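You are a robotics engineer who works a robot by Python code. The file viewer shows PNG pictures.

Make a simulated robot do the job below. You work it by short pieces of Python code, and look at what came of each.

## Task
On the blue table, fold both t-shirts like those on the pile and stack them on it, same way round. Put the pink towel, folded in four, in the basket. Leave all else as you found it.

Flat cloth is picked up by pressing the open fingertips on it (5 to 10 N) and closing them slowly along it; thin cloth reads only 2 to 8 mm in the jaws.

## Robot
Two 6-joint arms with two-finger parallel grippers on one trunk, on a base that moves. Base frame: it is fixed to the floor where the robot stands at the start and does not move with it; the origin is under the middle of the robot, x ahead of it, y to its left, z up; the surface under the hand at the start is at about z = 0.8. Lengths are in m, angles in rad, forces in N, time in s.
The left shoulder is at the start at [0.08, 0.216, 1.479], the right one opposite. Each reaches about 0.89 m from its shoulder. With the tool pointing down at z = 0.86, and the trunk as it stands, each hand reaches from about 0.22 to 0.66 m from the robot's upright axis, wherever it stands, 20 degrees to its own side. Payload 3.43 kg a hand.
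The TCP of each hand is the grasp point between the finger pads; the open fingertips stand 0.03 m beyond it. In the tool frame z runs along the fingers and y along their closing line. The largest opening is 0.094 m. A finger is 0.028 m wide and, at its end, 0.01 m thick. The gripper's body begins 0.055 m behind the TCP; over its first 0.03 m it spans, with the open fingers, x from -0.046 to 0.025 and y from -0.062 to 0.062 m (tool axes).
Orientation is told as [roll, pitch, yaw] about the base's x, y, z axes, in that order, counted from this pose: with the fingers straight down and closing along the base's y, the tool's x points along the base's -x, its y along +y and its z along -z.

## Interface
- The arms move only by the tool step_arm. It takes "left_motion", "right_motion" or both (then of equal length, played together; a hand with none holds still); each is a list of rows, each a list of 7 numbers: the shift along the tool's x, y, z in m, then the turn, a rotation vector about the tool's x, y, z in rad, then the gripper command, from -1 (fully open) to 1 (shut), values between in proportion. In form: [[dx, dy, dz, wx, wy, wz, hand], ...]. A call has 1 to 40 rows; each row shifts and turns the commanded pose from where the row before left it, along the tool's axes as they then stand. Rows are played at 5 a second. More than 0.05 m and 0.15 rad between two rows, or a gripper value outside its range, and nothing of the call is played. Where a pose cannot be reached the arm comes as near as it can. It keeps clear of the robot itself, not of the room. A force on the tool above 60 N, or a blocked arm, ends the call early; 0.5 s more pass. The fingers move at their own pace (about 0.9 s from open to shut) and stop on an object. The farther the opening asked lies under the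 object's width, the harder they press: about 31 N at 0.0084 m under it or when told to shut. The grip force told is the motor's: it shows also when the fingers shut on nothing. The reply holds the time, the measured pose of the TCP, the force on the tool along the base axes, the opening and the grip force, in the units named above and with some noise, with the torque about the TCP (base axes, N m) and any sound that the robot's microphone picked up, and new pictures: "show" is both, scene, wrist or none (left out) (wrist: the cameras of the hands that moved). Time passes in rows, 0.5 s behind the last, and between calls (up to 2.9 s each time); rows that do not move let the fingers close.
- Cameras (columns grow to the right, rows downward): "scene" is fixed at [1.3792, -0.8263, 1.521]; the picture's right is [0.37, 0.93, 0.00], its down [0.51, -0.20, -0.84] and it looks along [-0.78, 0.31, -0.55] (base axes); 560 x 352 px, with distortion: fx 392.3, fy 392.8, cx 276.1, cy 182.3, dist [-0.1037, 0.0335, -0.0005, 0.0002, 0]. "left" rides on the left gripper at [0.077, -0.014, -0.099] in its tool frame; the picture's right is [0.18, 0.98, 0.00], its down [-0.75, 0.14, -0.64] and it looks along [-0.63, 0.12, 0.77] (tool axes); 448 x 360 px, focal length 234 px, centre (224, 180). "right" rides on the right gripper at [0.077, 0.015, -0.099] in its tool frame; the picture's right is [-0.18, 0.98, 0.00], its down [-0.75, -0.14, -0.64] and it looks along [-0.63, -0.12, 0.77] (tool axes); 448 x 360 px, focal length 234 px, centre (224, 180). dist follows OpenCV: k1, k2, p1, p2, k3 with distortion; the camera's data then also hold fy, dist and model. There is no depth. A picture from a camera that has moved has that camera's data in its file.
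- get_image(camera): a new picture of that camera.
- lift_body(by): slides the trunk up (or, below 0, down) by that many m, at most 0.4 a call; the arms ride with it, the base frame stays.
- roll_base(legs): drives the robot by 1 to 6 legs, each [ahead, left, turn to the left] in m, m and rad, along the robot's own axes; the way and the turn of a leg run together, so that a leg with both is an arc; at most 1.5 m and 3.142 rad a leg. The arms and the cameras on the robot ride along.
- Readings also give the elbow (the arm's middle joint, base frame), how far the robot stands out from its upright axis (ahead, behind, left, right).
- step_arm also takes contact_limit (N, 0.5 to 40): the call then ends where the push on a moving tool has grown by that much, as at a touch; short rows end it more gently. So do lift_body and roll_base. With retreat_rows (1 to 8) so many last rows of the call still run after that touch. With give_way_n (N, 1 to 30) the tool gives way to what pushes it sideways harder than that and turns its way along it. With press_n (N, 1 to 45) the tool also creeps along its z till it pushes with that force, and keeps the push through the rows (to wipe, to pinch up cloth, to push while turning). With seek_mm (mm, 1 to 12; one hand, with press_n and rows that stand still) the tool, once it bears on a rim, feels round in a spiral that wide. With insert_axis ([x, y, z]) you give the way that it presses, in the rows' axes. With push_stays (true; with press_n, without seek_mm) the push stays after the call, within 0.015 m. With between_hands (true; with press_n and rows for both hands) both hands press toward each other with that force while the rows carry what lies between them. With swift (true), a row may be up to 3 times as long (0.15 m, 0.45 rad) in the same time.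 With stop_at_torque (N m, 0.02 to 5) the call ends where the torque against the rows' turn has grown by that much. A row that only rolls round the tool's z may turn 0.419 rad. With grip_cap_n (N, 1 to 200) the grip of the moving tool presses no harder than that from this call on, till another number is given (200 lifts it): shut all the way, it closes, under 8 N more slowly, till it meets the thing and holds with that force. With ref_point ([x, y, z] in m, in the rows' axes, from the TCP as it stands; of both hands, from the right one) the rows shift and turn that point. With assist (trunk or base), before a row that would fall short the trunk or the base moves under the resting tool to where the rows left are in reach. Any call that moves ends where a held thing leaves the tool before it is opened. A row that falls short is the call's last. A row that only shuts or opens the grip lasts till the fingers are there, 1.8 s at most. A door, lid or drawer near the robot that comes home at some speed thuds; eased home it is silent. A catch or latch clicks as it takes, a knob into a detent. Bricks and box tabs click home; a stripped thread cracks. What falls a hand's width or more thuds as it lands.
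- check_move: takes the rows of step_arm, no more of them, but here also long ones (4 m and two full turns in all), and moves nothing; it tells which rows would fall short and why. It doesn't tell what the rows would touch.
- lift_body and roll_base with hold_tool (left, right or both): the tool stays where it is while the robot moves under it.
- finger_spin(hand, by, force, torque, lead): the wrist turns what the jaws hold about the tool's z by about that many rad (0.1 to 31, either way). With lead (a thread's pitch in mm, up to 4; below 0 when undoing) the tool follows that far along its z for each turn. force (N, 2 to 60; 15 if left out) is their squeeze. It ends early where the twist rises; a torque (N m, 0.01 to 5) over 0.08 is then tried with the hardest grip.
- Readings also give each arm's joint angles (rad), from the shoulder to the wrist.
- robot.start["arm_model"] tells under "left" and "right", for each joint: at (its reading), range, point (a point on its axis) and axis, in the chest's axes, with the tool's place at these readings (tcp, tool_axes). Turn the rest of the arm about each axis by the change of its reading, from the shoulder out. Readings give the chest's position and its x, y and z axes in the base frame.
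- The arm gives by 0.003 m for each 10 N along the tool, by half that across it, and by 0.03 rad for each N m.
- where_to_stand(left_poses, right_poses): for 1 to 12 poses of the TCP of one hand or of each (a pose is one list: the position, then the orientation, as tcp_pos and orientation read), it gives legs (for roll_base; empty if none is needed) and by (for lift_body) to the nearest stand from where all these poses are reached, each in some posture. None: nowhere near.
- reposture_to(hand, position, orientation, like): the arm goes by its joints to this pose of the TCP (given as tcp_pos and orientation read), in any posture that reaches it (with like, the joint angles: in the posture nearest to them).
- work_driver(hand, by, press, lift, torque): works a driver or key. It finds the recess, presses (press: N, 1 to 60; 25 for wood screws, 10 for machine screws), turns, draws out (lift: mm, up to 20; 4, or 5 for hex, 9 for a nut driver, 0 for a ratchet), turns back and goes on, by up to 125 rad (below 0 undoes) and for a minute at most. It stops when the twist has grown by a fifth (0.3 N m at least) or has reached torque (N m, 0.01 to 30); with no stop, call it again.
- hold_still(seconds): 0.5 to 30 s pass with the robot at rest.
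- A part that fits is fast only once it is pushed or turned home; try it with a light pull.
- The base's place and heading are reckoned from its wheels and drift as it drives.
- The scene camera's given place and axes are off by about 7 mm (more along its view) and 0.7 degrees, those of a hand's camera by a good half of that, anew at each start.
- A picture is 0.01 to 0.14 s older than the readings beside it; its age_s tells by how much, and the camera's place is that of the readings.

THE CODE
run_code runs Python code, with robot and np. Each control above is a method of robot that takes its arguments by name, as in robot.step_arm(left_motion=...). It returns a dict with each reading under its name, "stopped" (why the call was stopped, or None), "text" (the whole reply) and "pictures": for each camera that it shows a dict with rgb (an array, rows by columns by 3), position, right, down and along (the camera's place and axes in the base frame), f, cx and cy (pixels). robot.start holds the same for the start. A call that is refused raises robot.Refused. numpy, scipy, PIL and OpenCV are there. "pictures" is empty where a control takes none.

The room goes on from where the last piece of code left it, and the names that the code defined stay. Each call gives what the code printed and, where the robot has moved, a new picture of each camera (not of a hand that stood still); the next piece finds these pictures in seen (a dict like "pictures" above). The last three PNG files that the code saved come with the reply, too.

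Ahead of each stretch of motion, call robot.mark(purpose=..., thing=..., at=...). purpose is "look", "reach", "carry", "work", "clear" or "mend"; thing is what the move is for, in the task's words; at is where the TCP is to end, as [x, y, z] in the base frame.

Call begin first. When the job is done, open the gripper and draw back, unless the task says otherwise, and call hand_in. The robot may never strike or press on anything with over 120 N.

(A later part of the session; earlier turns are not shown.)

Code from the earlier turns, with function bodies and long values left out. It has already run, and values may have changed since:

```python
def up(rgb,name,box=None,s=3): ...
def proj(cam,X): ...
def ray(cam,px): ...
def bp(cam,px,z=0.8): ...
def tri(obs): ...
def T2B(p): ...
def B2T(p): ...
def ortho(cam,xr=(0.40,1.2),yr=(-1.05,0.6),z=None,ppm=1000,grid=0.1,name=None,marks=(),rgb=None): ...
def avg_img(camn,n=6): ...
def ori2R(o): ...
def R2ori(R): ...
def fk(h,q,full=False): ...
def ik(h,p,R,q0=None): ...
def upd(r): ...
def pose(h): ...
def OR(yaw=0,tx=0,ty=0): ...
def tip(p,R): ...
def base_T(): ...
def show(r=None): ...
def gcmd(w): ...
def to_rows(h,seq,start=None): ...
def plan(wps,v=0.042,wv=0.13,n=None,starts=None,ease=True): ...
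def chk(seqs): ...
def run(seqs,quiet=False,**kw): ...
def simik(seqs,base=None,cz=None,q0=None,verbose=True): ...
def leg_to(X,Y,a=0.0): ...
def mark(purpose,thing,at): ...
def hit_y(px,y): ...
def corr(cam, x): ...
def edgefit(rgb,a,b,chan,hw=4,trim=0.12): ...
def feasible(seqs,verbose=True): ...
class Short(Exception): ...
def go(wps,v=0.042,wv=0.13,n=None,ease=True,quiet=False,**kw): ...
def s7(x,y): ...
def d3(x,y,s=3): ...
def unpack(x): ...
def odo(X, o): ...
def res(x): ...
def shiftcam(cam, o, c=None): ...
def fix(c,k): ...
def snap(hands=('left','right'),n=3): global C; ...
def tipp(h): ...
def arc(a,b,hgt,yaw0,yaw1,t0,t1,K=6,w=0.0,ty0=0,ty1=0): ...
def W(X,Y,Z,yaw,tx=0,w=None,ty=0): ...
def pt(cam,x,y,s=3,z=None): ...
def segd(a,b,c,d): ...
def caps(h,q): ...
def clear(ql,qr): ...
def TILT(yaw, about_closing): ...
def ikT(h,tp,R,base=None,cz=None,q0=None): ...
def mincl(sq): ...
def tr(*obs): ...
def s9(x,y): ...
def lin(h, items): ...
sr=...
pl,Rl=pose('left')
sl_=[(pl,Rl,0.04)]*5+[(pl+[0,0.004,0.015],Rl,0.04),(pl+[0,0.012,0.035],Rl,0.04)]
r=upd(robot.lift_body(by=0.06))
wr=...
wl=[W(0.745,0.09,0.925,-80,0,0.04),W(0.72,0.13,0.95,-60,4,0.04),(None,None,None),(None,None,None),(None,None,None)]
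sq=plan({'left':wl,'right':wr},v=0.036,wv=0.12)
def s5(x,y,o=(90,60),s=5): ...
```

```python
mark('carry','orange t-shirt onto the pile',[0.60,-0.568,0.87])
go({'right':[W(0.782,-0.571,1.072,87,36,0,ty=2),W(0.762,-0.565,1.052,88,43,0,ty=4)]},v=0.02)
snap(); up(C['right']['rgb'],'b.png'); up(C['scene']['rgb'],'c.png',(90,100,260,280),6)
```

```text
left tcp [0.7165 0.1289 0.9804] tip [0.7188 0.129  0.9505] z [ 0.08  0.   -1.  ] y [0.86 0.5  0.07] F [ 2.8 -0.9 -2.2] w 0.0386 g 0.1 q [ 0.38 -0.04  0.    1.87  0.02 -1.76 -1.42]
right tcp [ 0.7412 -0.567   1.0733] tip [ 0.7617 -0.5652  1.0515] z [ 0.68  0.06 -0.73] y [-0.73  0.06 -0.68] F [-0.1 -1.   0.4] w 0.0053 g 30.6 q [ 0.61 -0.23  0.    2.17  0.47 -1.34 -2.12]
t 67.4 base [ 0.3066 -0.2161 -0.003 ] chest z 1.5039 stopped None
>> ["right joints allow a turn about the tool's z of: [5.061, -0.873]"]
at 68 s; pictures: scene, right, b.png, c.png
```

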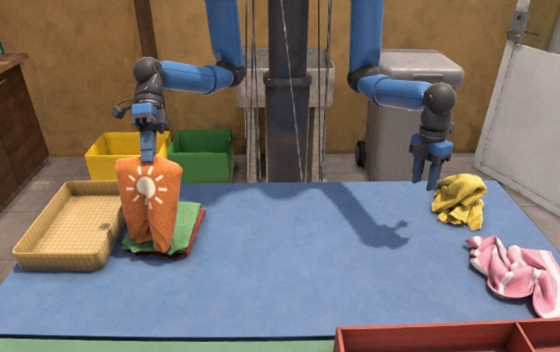

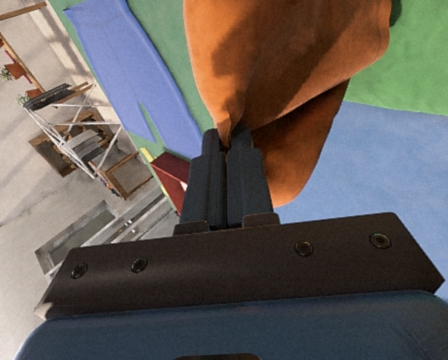

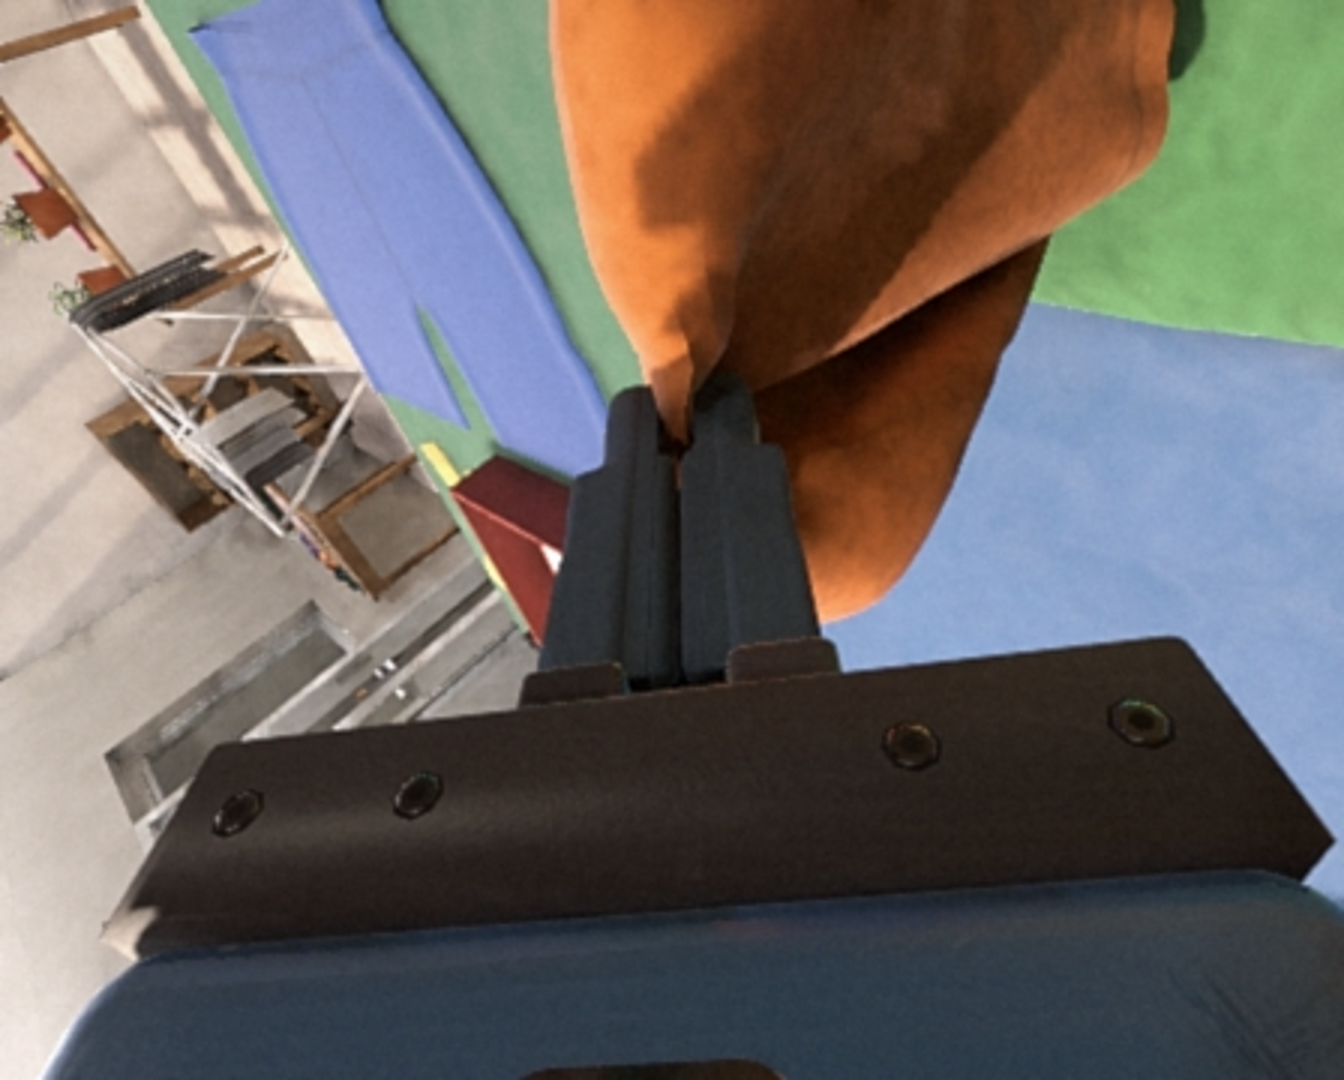

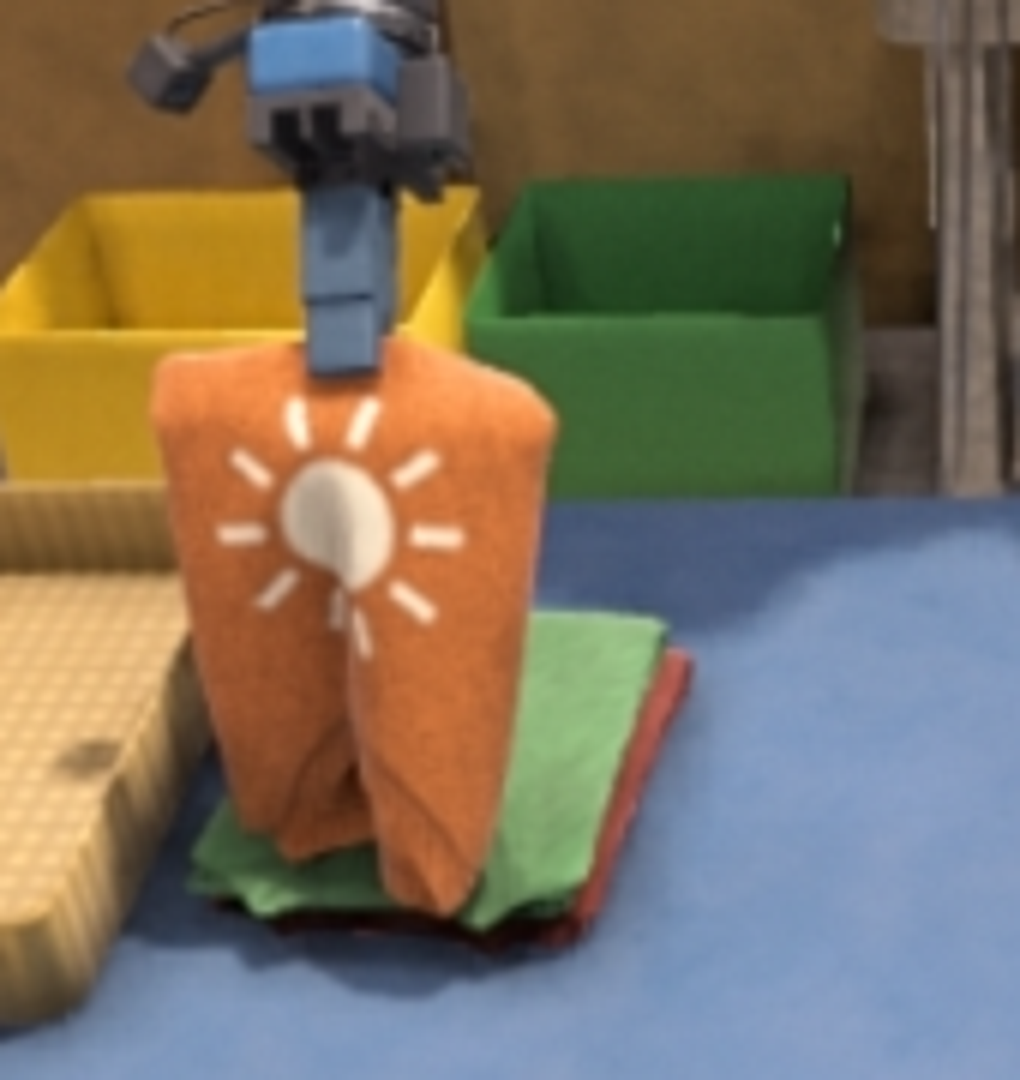

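```python
wr=[W(0.728,-0.566,1.028,88,48,0,ty=3),W(0.692,-0.567,1.0,87.5,52,0,ty=1),W(0.646,-0.568,0.944,87,56,0,ty=-1.5),W(0.624,-0.568,0.893,87,58,0,ty=-2),W(0.620,-0.568,0.864,87,58,0,ty=-2)]
sq=plan({'right':wr},v=0.024); simik(sq)
if feasible(sq): run(sq)
snap(); up(C['right']['rgb'],'b.png'); up(C['scene']['rgb'],'c.png',(90,140,260,280),7)
ortho(C['scene'],name='a.png',xr=(0.56,0.9),yr=(-0.72,-0.42),ppm=3000,grid=0.02,z=0.85)
```

```text
right n 12 maxerr 0.0379 at 11 maxdq [0.08 0.07 0.07 0.08 0.08 0.15] qmin [ 0.63 -0.55  1.72  0.5  -1.29 -2.99] qmax [ 1.1  -0.28  2.17  0.98 -0.88 -2.16]
check: right hand would fall short: row 2, 3, 4, 5, 6, 7, 8, 9, 10, 11, 12 (row 2: the arm would meet the robot's body; short by 0.024 m and 0.052 rad; the last pose is in reach with the trunk moved by -0.05 m; with assist the robot looks for a place from which the rows are in reach)
at 68 s; pictures: scene, b.png, c.png, a.png
```

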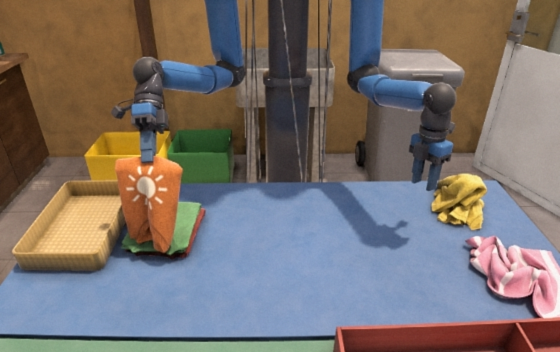

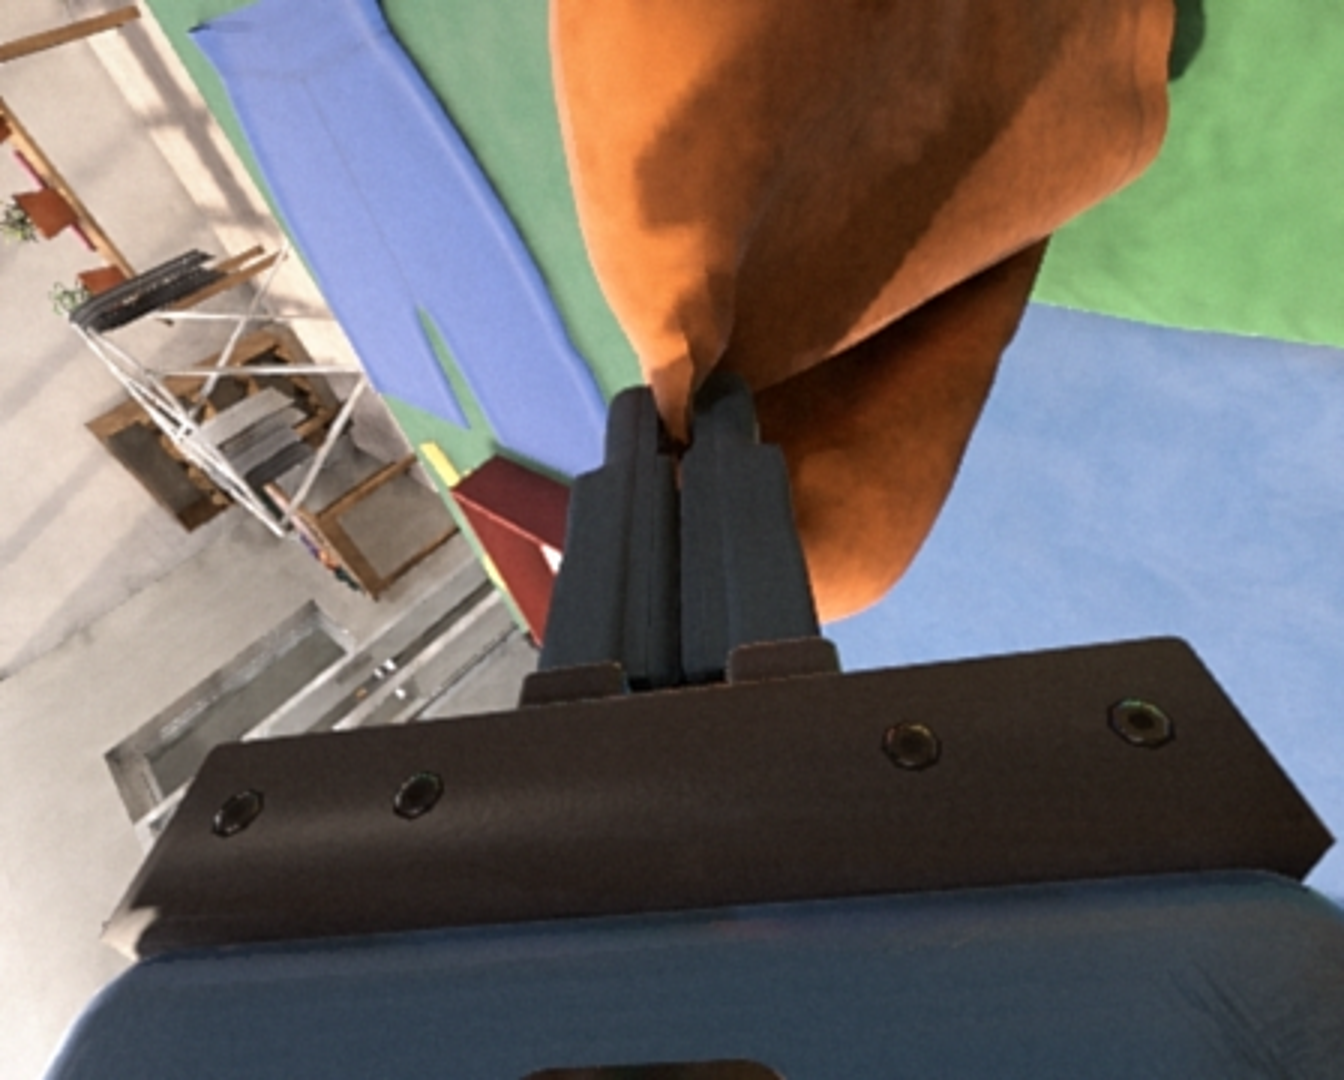

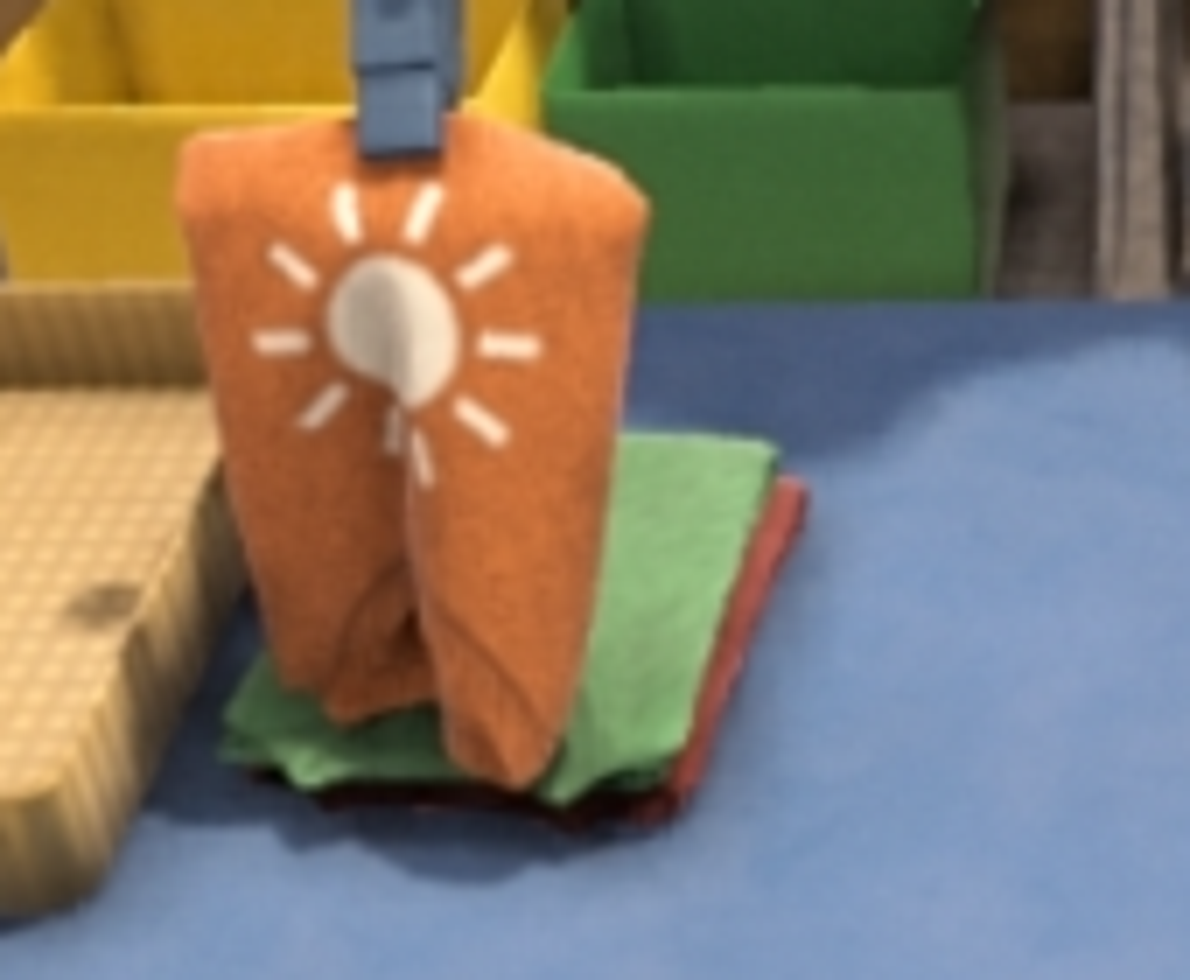

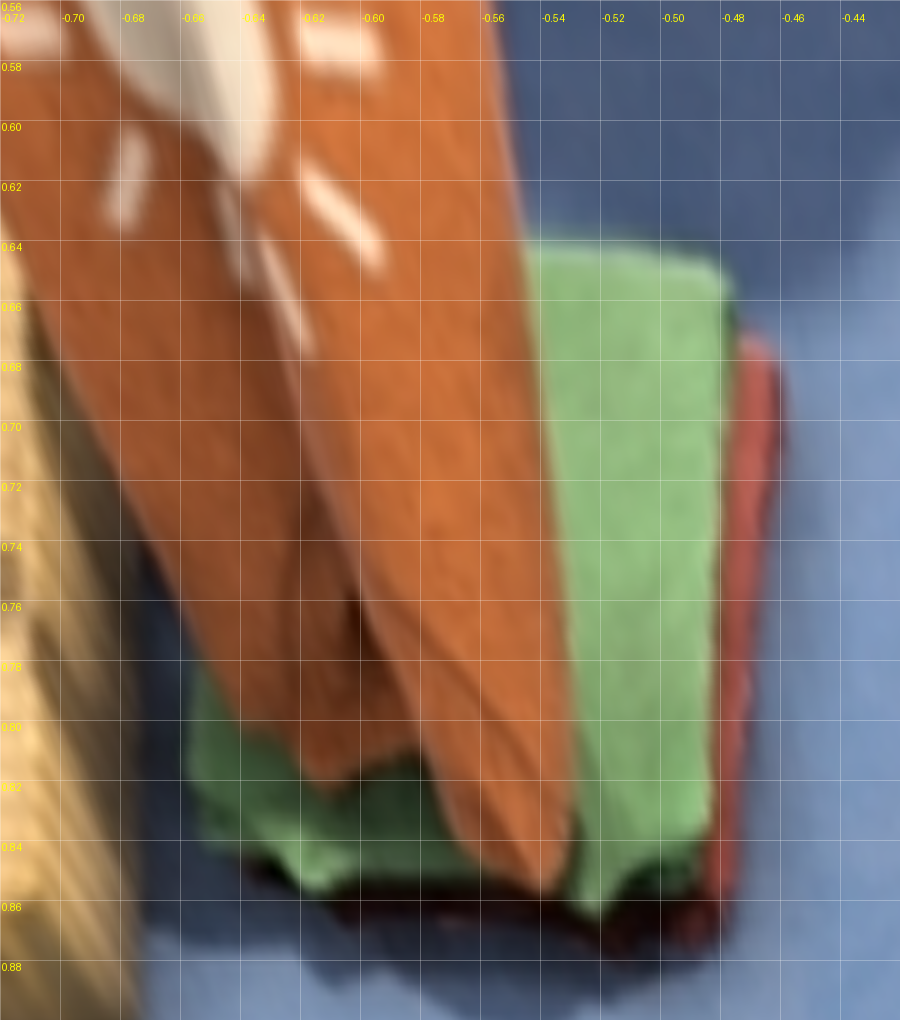

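```python
simik(sq,base=(0.155,-0.2161,0))
r=upd(robot.roll_base(legs=[[-0.15,0,0]],hold_tool='right')); show(r)
sq=plan({'right':wr},v=0.024); simik(sq)
if feasible(sq): run(sq)
snap(); up(C['right']['rgb'],'b.png'); up(C['scene']['rgb'],'c.png',(90,140,260,280),7)
ortho(C['scene'],name='a.png',xr=(0.56,0.9),yr=(-0.72,-0.42),ppm=3000,grid=0.02,z=0.85)
```

```text
right n 12 maxerr 0.0000 at 11 maxdq [0.02 0.08 0.09 0.13 0.08 0.15] qmin [ 0.4  -0.28  1.43  0.35 -1.19 -2.95] qmax [ 0.61  0.09  1.84  1.13 -0.53 -1.95]
left tcp [0.5682 0.1281 0.9806] tip [0.5705 0.1282 0.9507] z [ 0.08  0.   -1.  ] y [0.86 0.5  0.07] F [ 1.8 -0.5 -2.3] w 0.0386 g 0.0 q [ 0.38 -0.04  0.    1.87  0.02 -1.76 -1.42]
right tcp [ 0.7419 -0.5686  1.0736] tip [ 0.7624 -0.5668  1.0518] z [ 0.68  0.06 -0.73] y [-0.73  0.06 -0.68] F [-0.2 -1.4 -0.9] w 0.0053 g 31.1 q [ 0.39  0.13  0.    1.78  0.34 -1.24 -1.93]
t 71.5 base [ 0.1569 -0.2127 -0.002 ] chest z 1.5039 stopped None
right n 13 maxerr 0.0000 at 12 maxdq [0.02 0.07 0.08 0.11 0.08 0.14] qmin [ 0.4  -0.28  1.43  0.36 -1.2  -2.96] qmax [ 0.62  0.09  1.85  1.13 -0.55 -1.95]
left tcp [0.5684 0.1281 0.9805] tip [0.5707 0.1282 0.9506] z [ 0.08  0.   -1.  ] y [0.86 0.5  0.07] F [ 1.9 -0.4 -2.3] w 0.0386 g 0.1 q [ 0.38 -0.04  0.    1.87  0.02 -1.76 -1.42]
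right tcp [ 0.5944 -0.5673  0.8794] tip [ 0.6198 -0.5682  0.8635] z [ 0.85 -0.03 -0.53] y [-0.53  0.04 -0.85] F [ 0.8 -0.9  0.3] w 0.0053 g 30.9 q [ 0.62 -0.25  0.    1.43  1.13 -0.55 -2.96]
t 74.9 base [ 0.157  -0.2126 -0.002 ] chest z 1.504 stopped None
>> ["right joints allow a turn about the tool's z of: [5.934, 0.0]"]
at 75 s; pictures: scene, right, left, b.png, c.png, a.png
```

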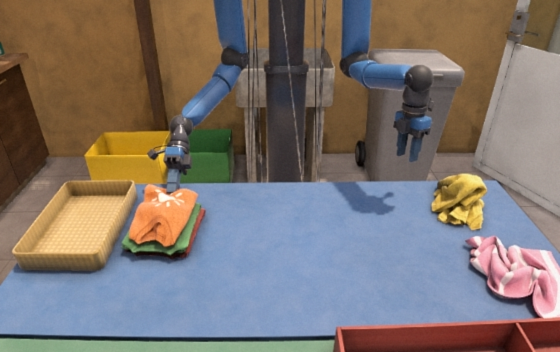

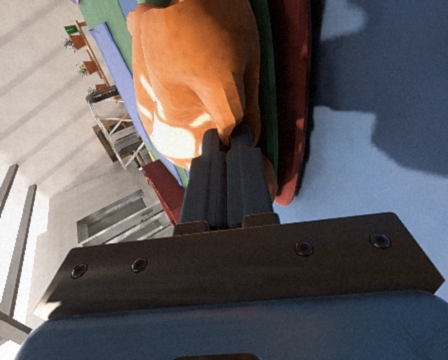

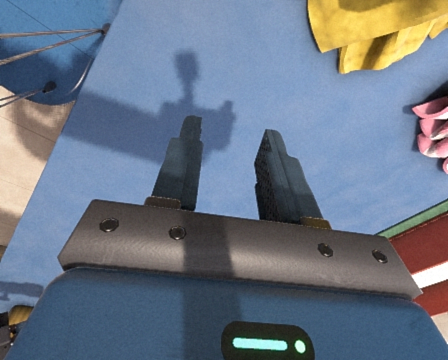

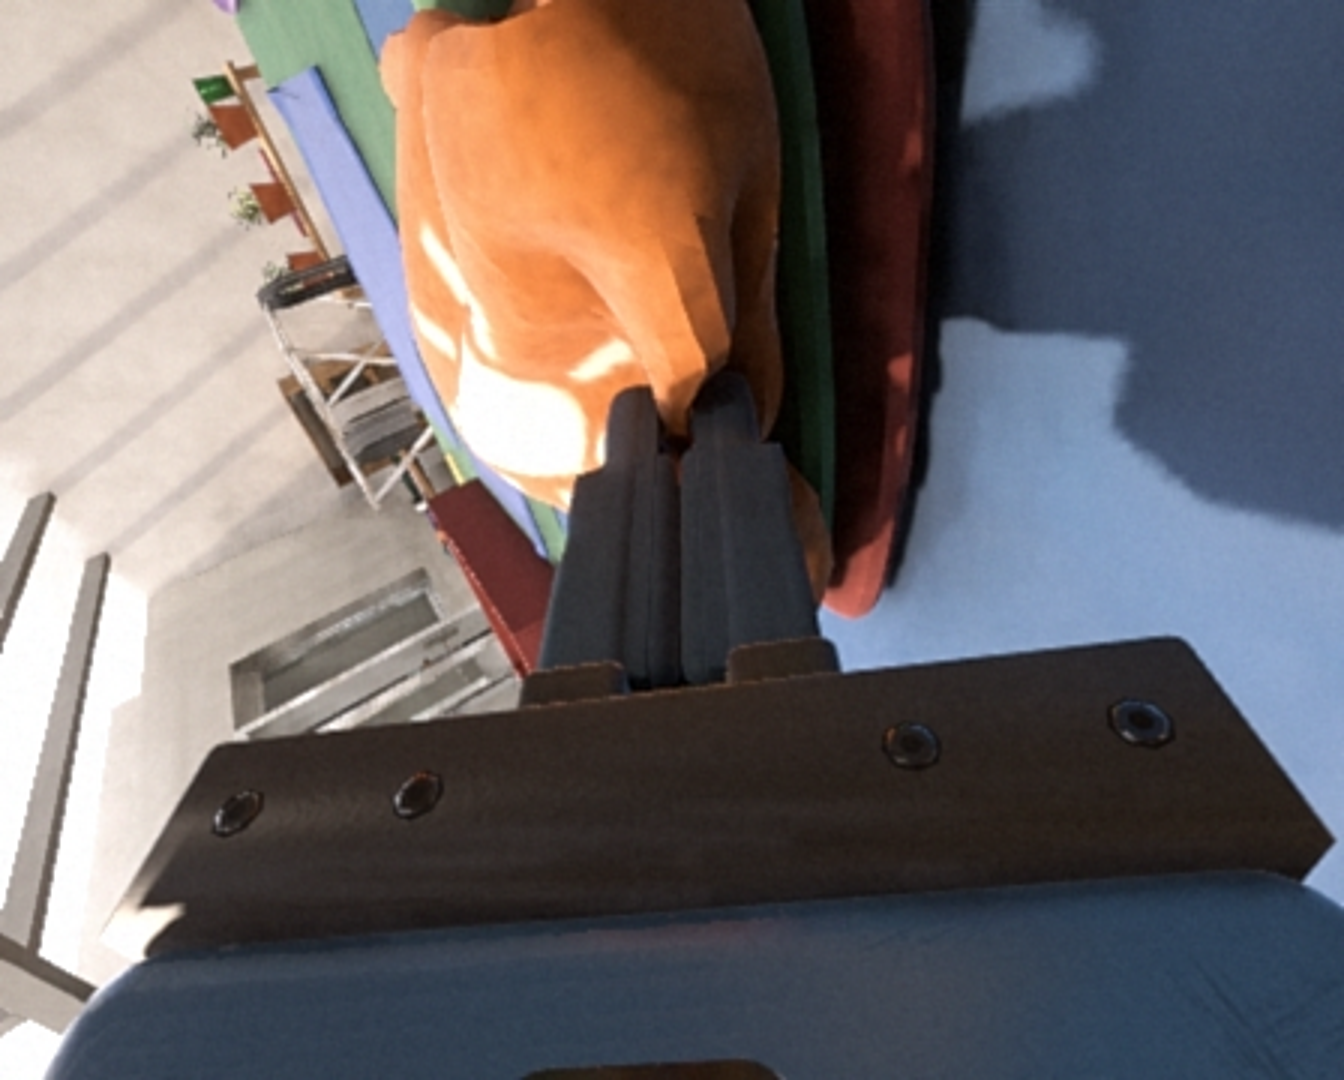

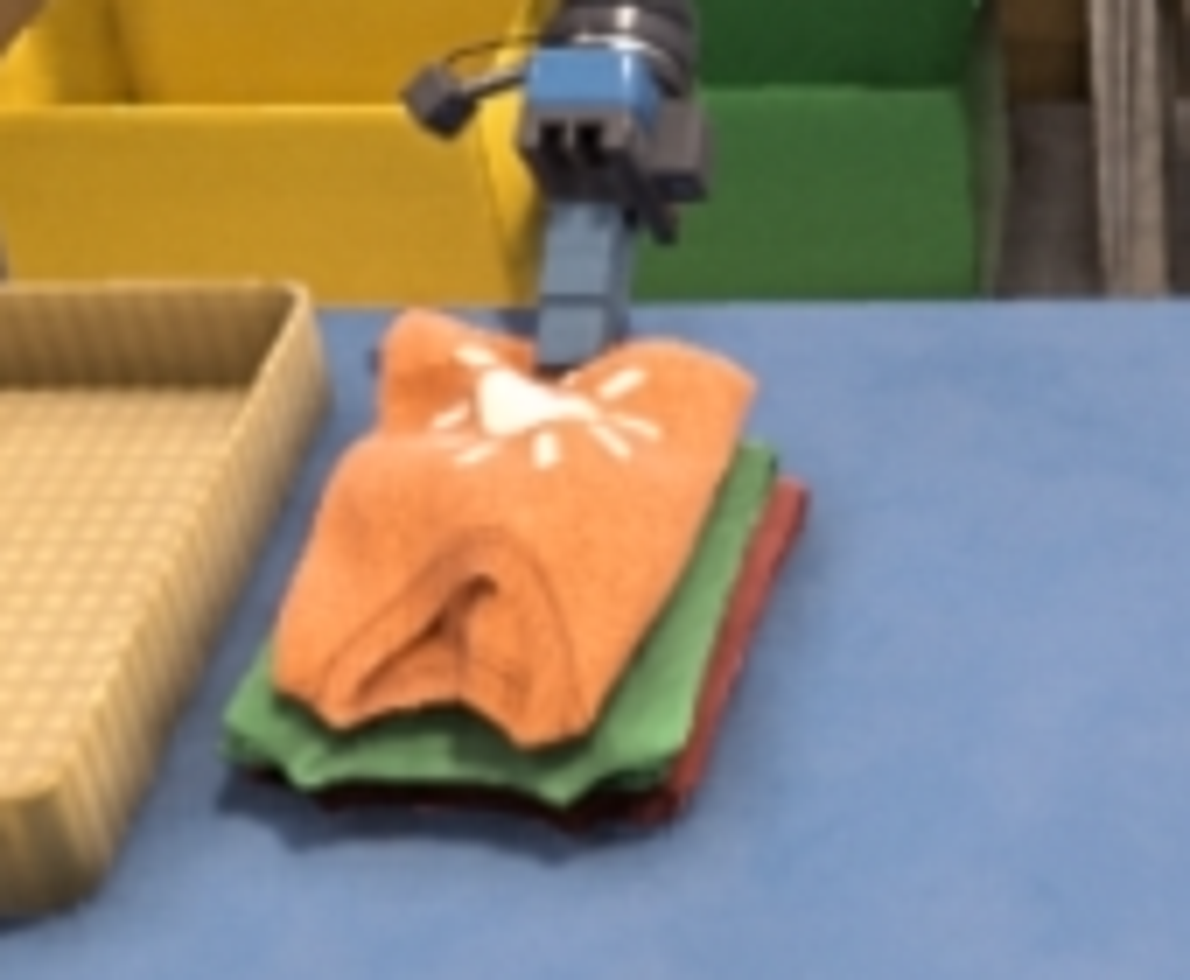

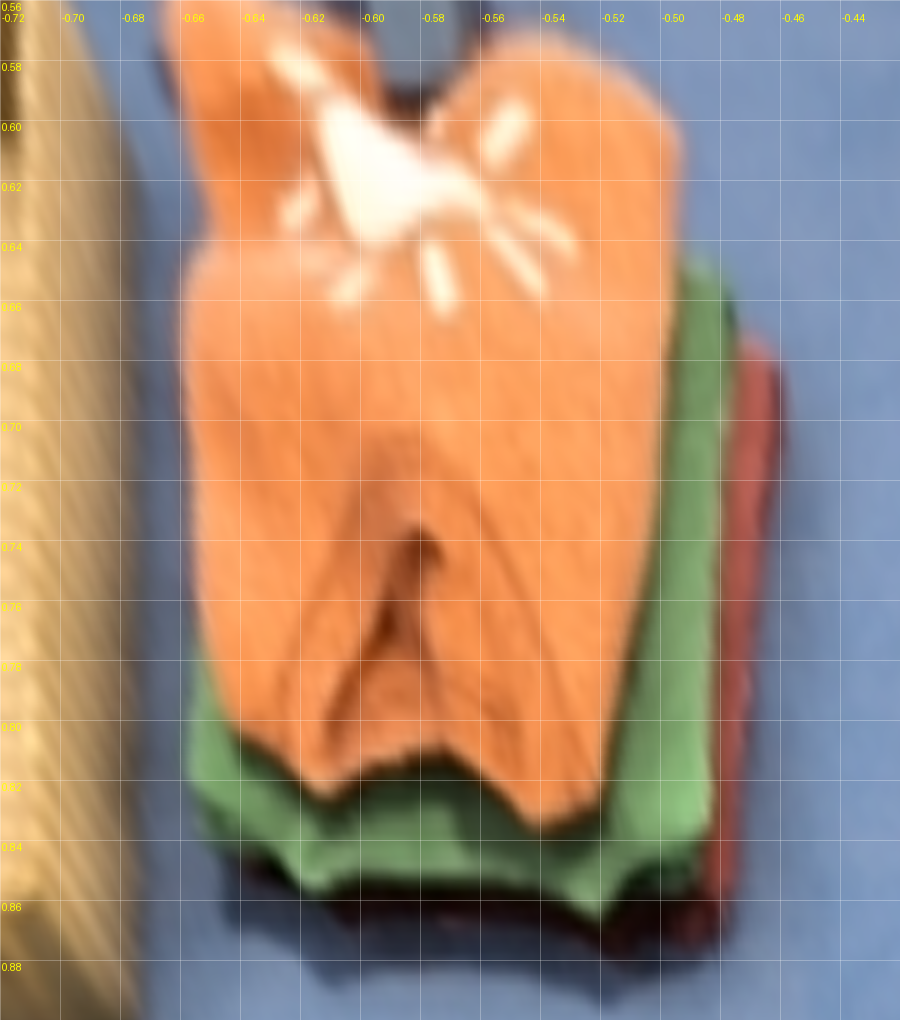

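```python
wr=[W(0.612,-0.568,0.858,86.5,55,0,ty=-2),W(0.612,-0.568,0.863,86.5,53,0.022,ty=-2),W(0.585,-0.567,0.882,85,48,0.03,ty=-2),W(0.60,-0.568,0.94,60,35,0.03),W(0.72,-0.575,0.96,15,18,0.02),W(0.775,-0.58,0.925,-3,12,0.016)]
sq=plan({'right':wr},v=0.036); simik(sq)
mark('clear','orange t-shirt',wr[-1][0])
if feasible(sq): run(sq)
snap(); up(C['right']['rgb'],'b.png'); up(C['scene']['rgb'],'c.png',(90,140,260,280),7)
ortho(C['right'],name='a.png',xr=(0.56,0.9),yr=(-0.72,-0.42),ppm=3000,grid=0.02,z=0.85)
```

```text
right n 16 maxerr 0.0000 at 11 maxdq [0.04 0.09 0.19 0.25 0.14 0.27] qmin [ 0.3  -0.33  1.09  0.06 -1.47 -2.79] qmax [ 0.65  0.47  1.9   0.96 -0.58 -0.26]
check: right hand would fall short: row 2, 3, 4 (row 2: the arm would meet the robot's body; short by 0.025 m and 0.07 rad; another posture of the arm reaches the last pose; with assist the robot looks for a place from which the rows are in reach)
at 75 s; pictures: scene, b.png, c.png, a.png
```

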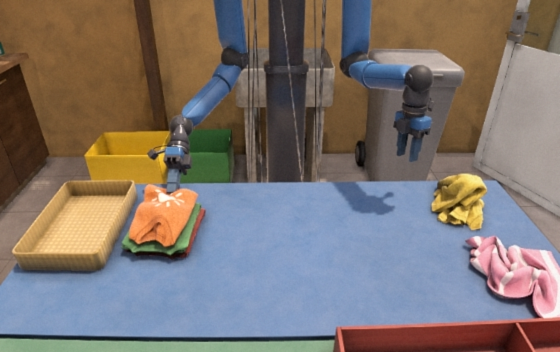

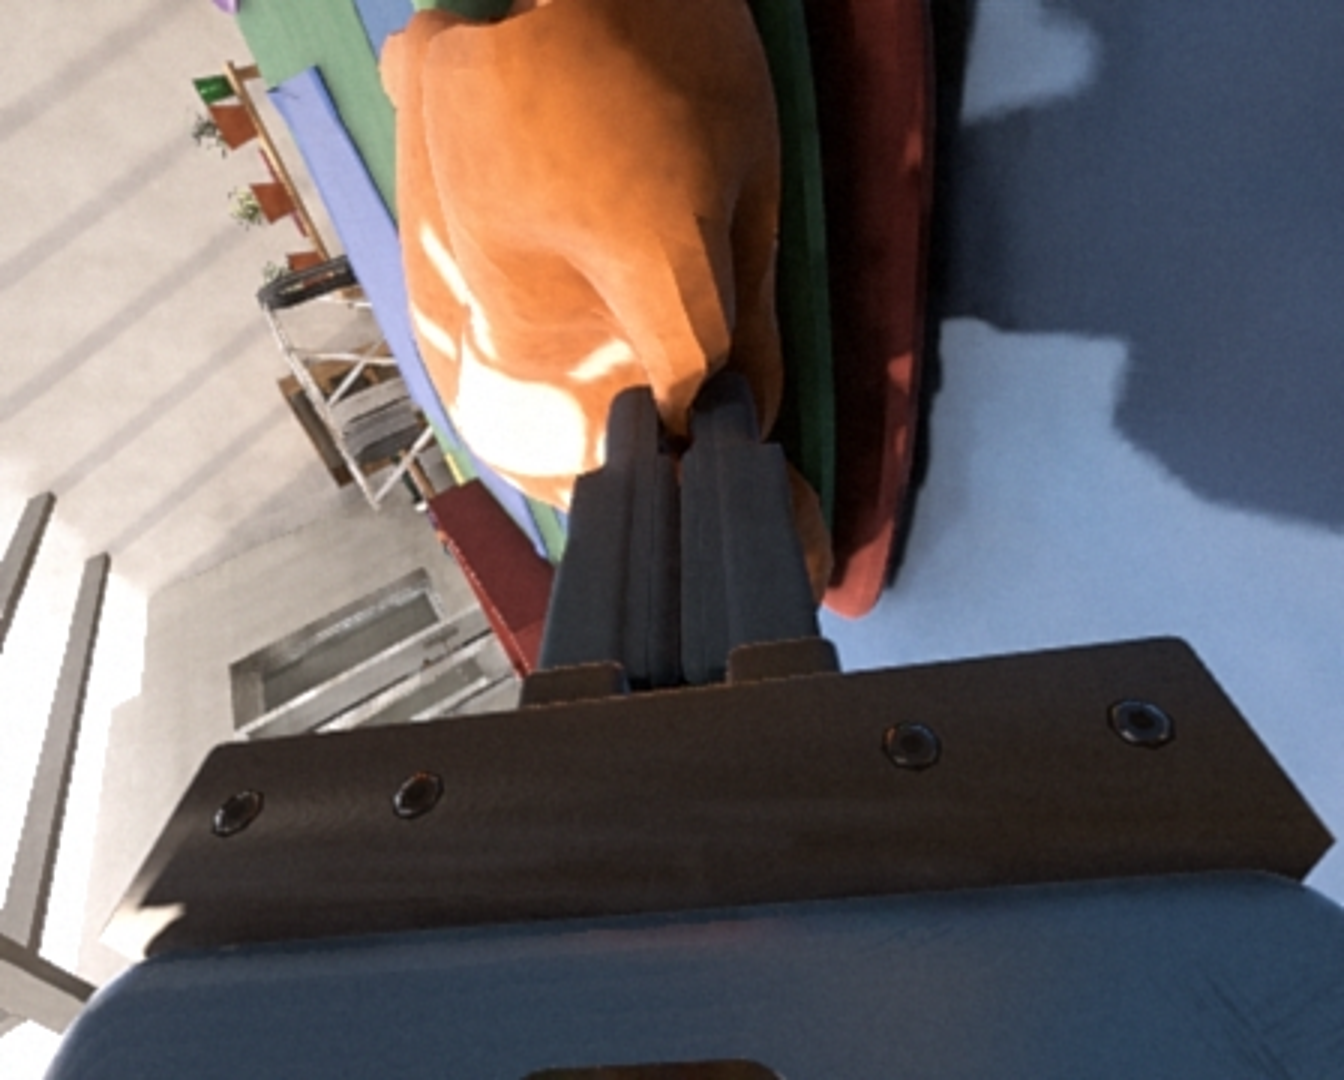

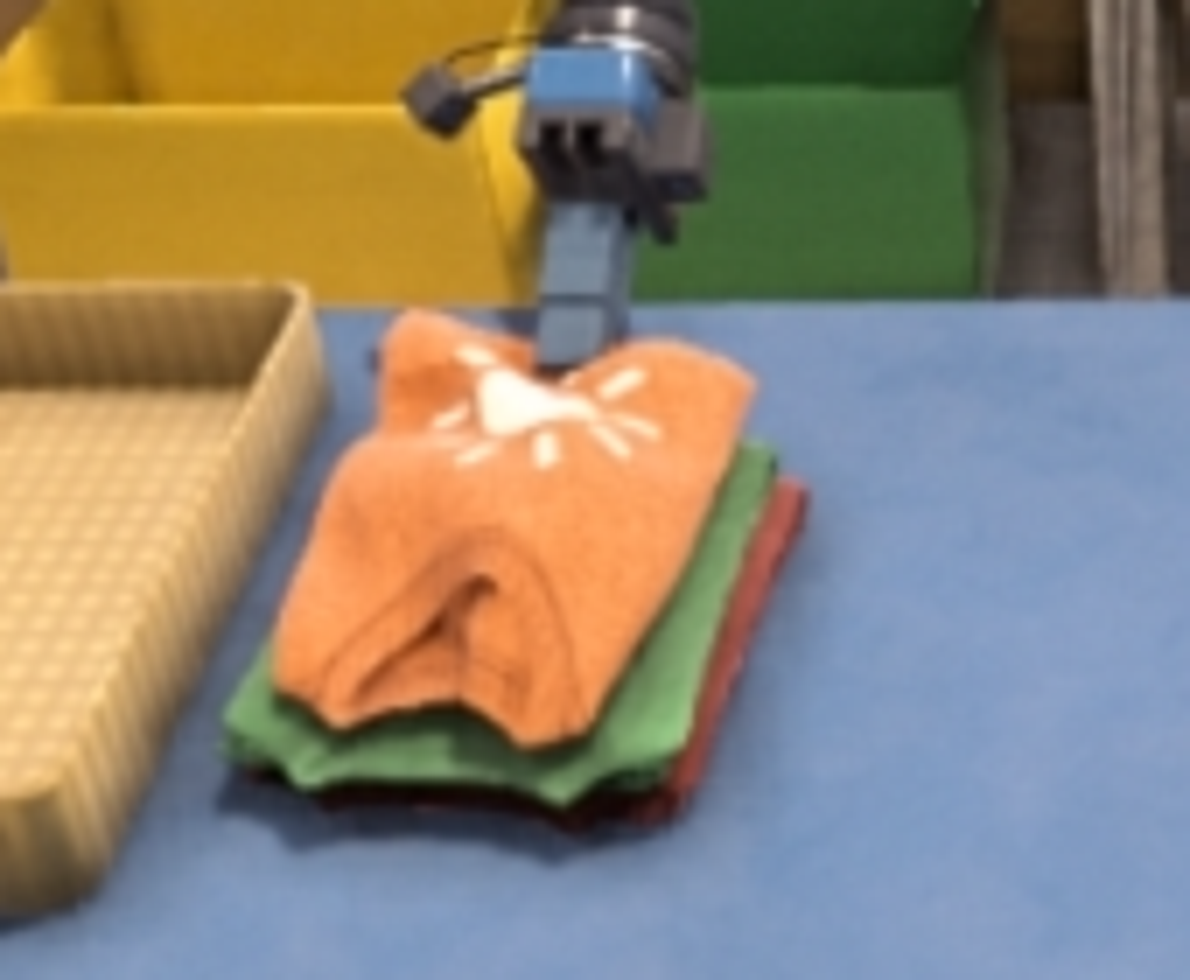

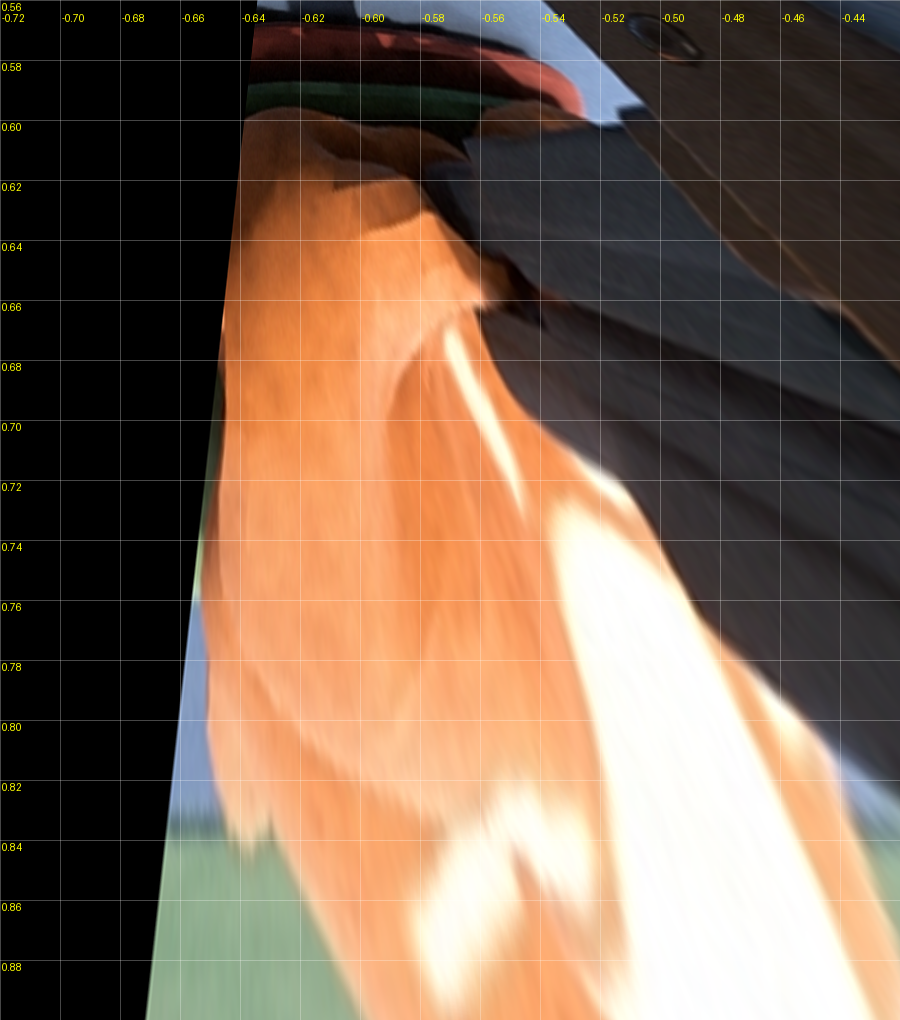

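```python
wr=[W(0.614,-0.568,0.858,86.5,52,0,ty=-2),W(0.613,-0.568,0.863,86.5,46,0.022,ty=-2),W(0.588,-0.567,0.880,85,35,0.03,ty=-2),W(0.60,-0.568,0.94,60,24,0.03),W(0.72,-0.575,0.96,15,15,0.02),W(0.775,-0.58,0.925,-3,12,0.016)]
mark('clear','orange t-shirt',wr[-1][0])
go({'right':wr},v=0.036)
snap(); up(C['right']['rgb'],'b.png'); up(C['scene']['rgb'],'c.png',(90,140,260,280),7)
ortho(C['right'],name='a.png',xr=(0.56,0.9),yr=(-0.72,-0.42),ppm=3000,grid=0.02,z=0.85)
```

```text
left tcp [0.5686 0.1281 0.9804] tip [0.5709 0.1282 0.9505] z [ 0.08  0.   -1.  ] y [0.86 0.5  0.07] F [ 2.1 -0.3 -2.7] w 0.0386 g 0.1 q [ 0.38 -0.04  0.    1.87  0.02 -1.76 -1.42]
right tcp [ 0.7691 -0.5795  0.9549] tip [ 0.7754 -0.5794  0.9256] z [ 0.21  0.01 -0.98] y [0.05 1.   0.02] F [-0.5 -0.3  0.3] w 0.0165 g 0.1 q [ 0.3   0.46  0.    1.09  0.07 -1.36 -0.26]
t 79.1 base [ 0.157  -0.2126 -0.002 ] chest z 1.5039 stopped None
>> ["right joints allow a turn about the tool's z of: [3.142, -2.618]"]
at 79 s; pictures: scene, right, b.png, c.png, a.png
```

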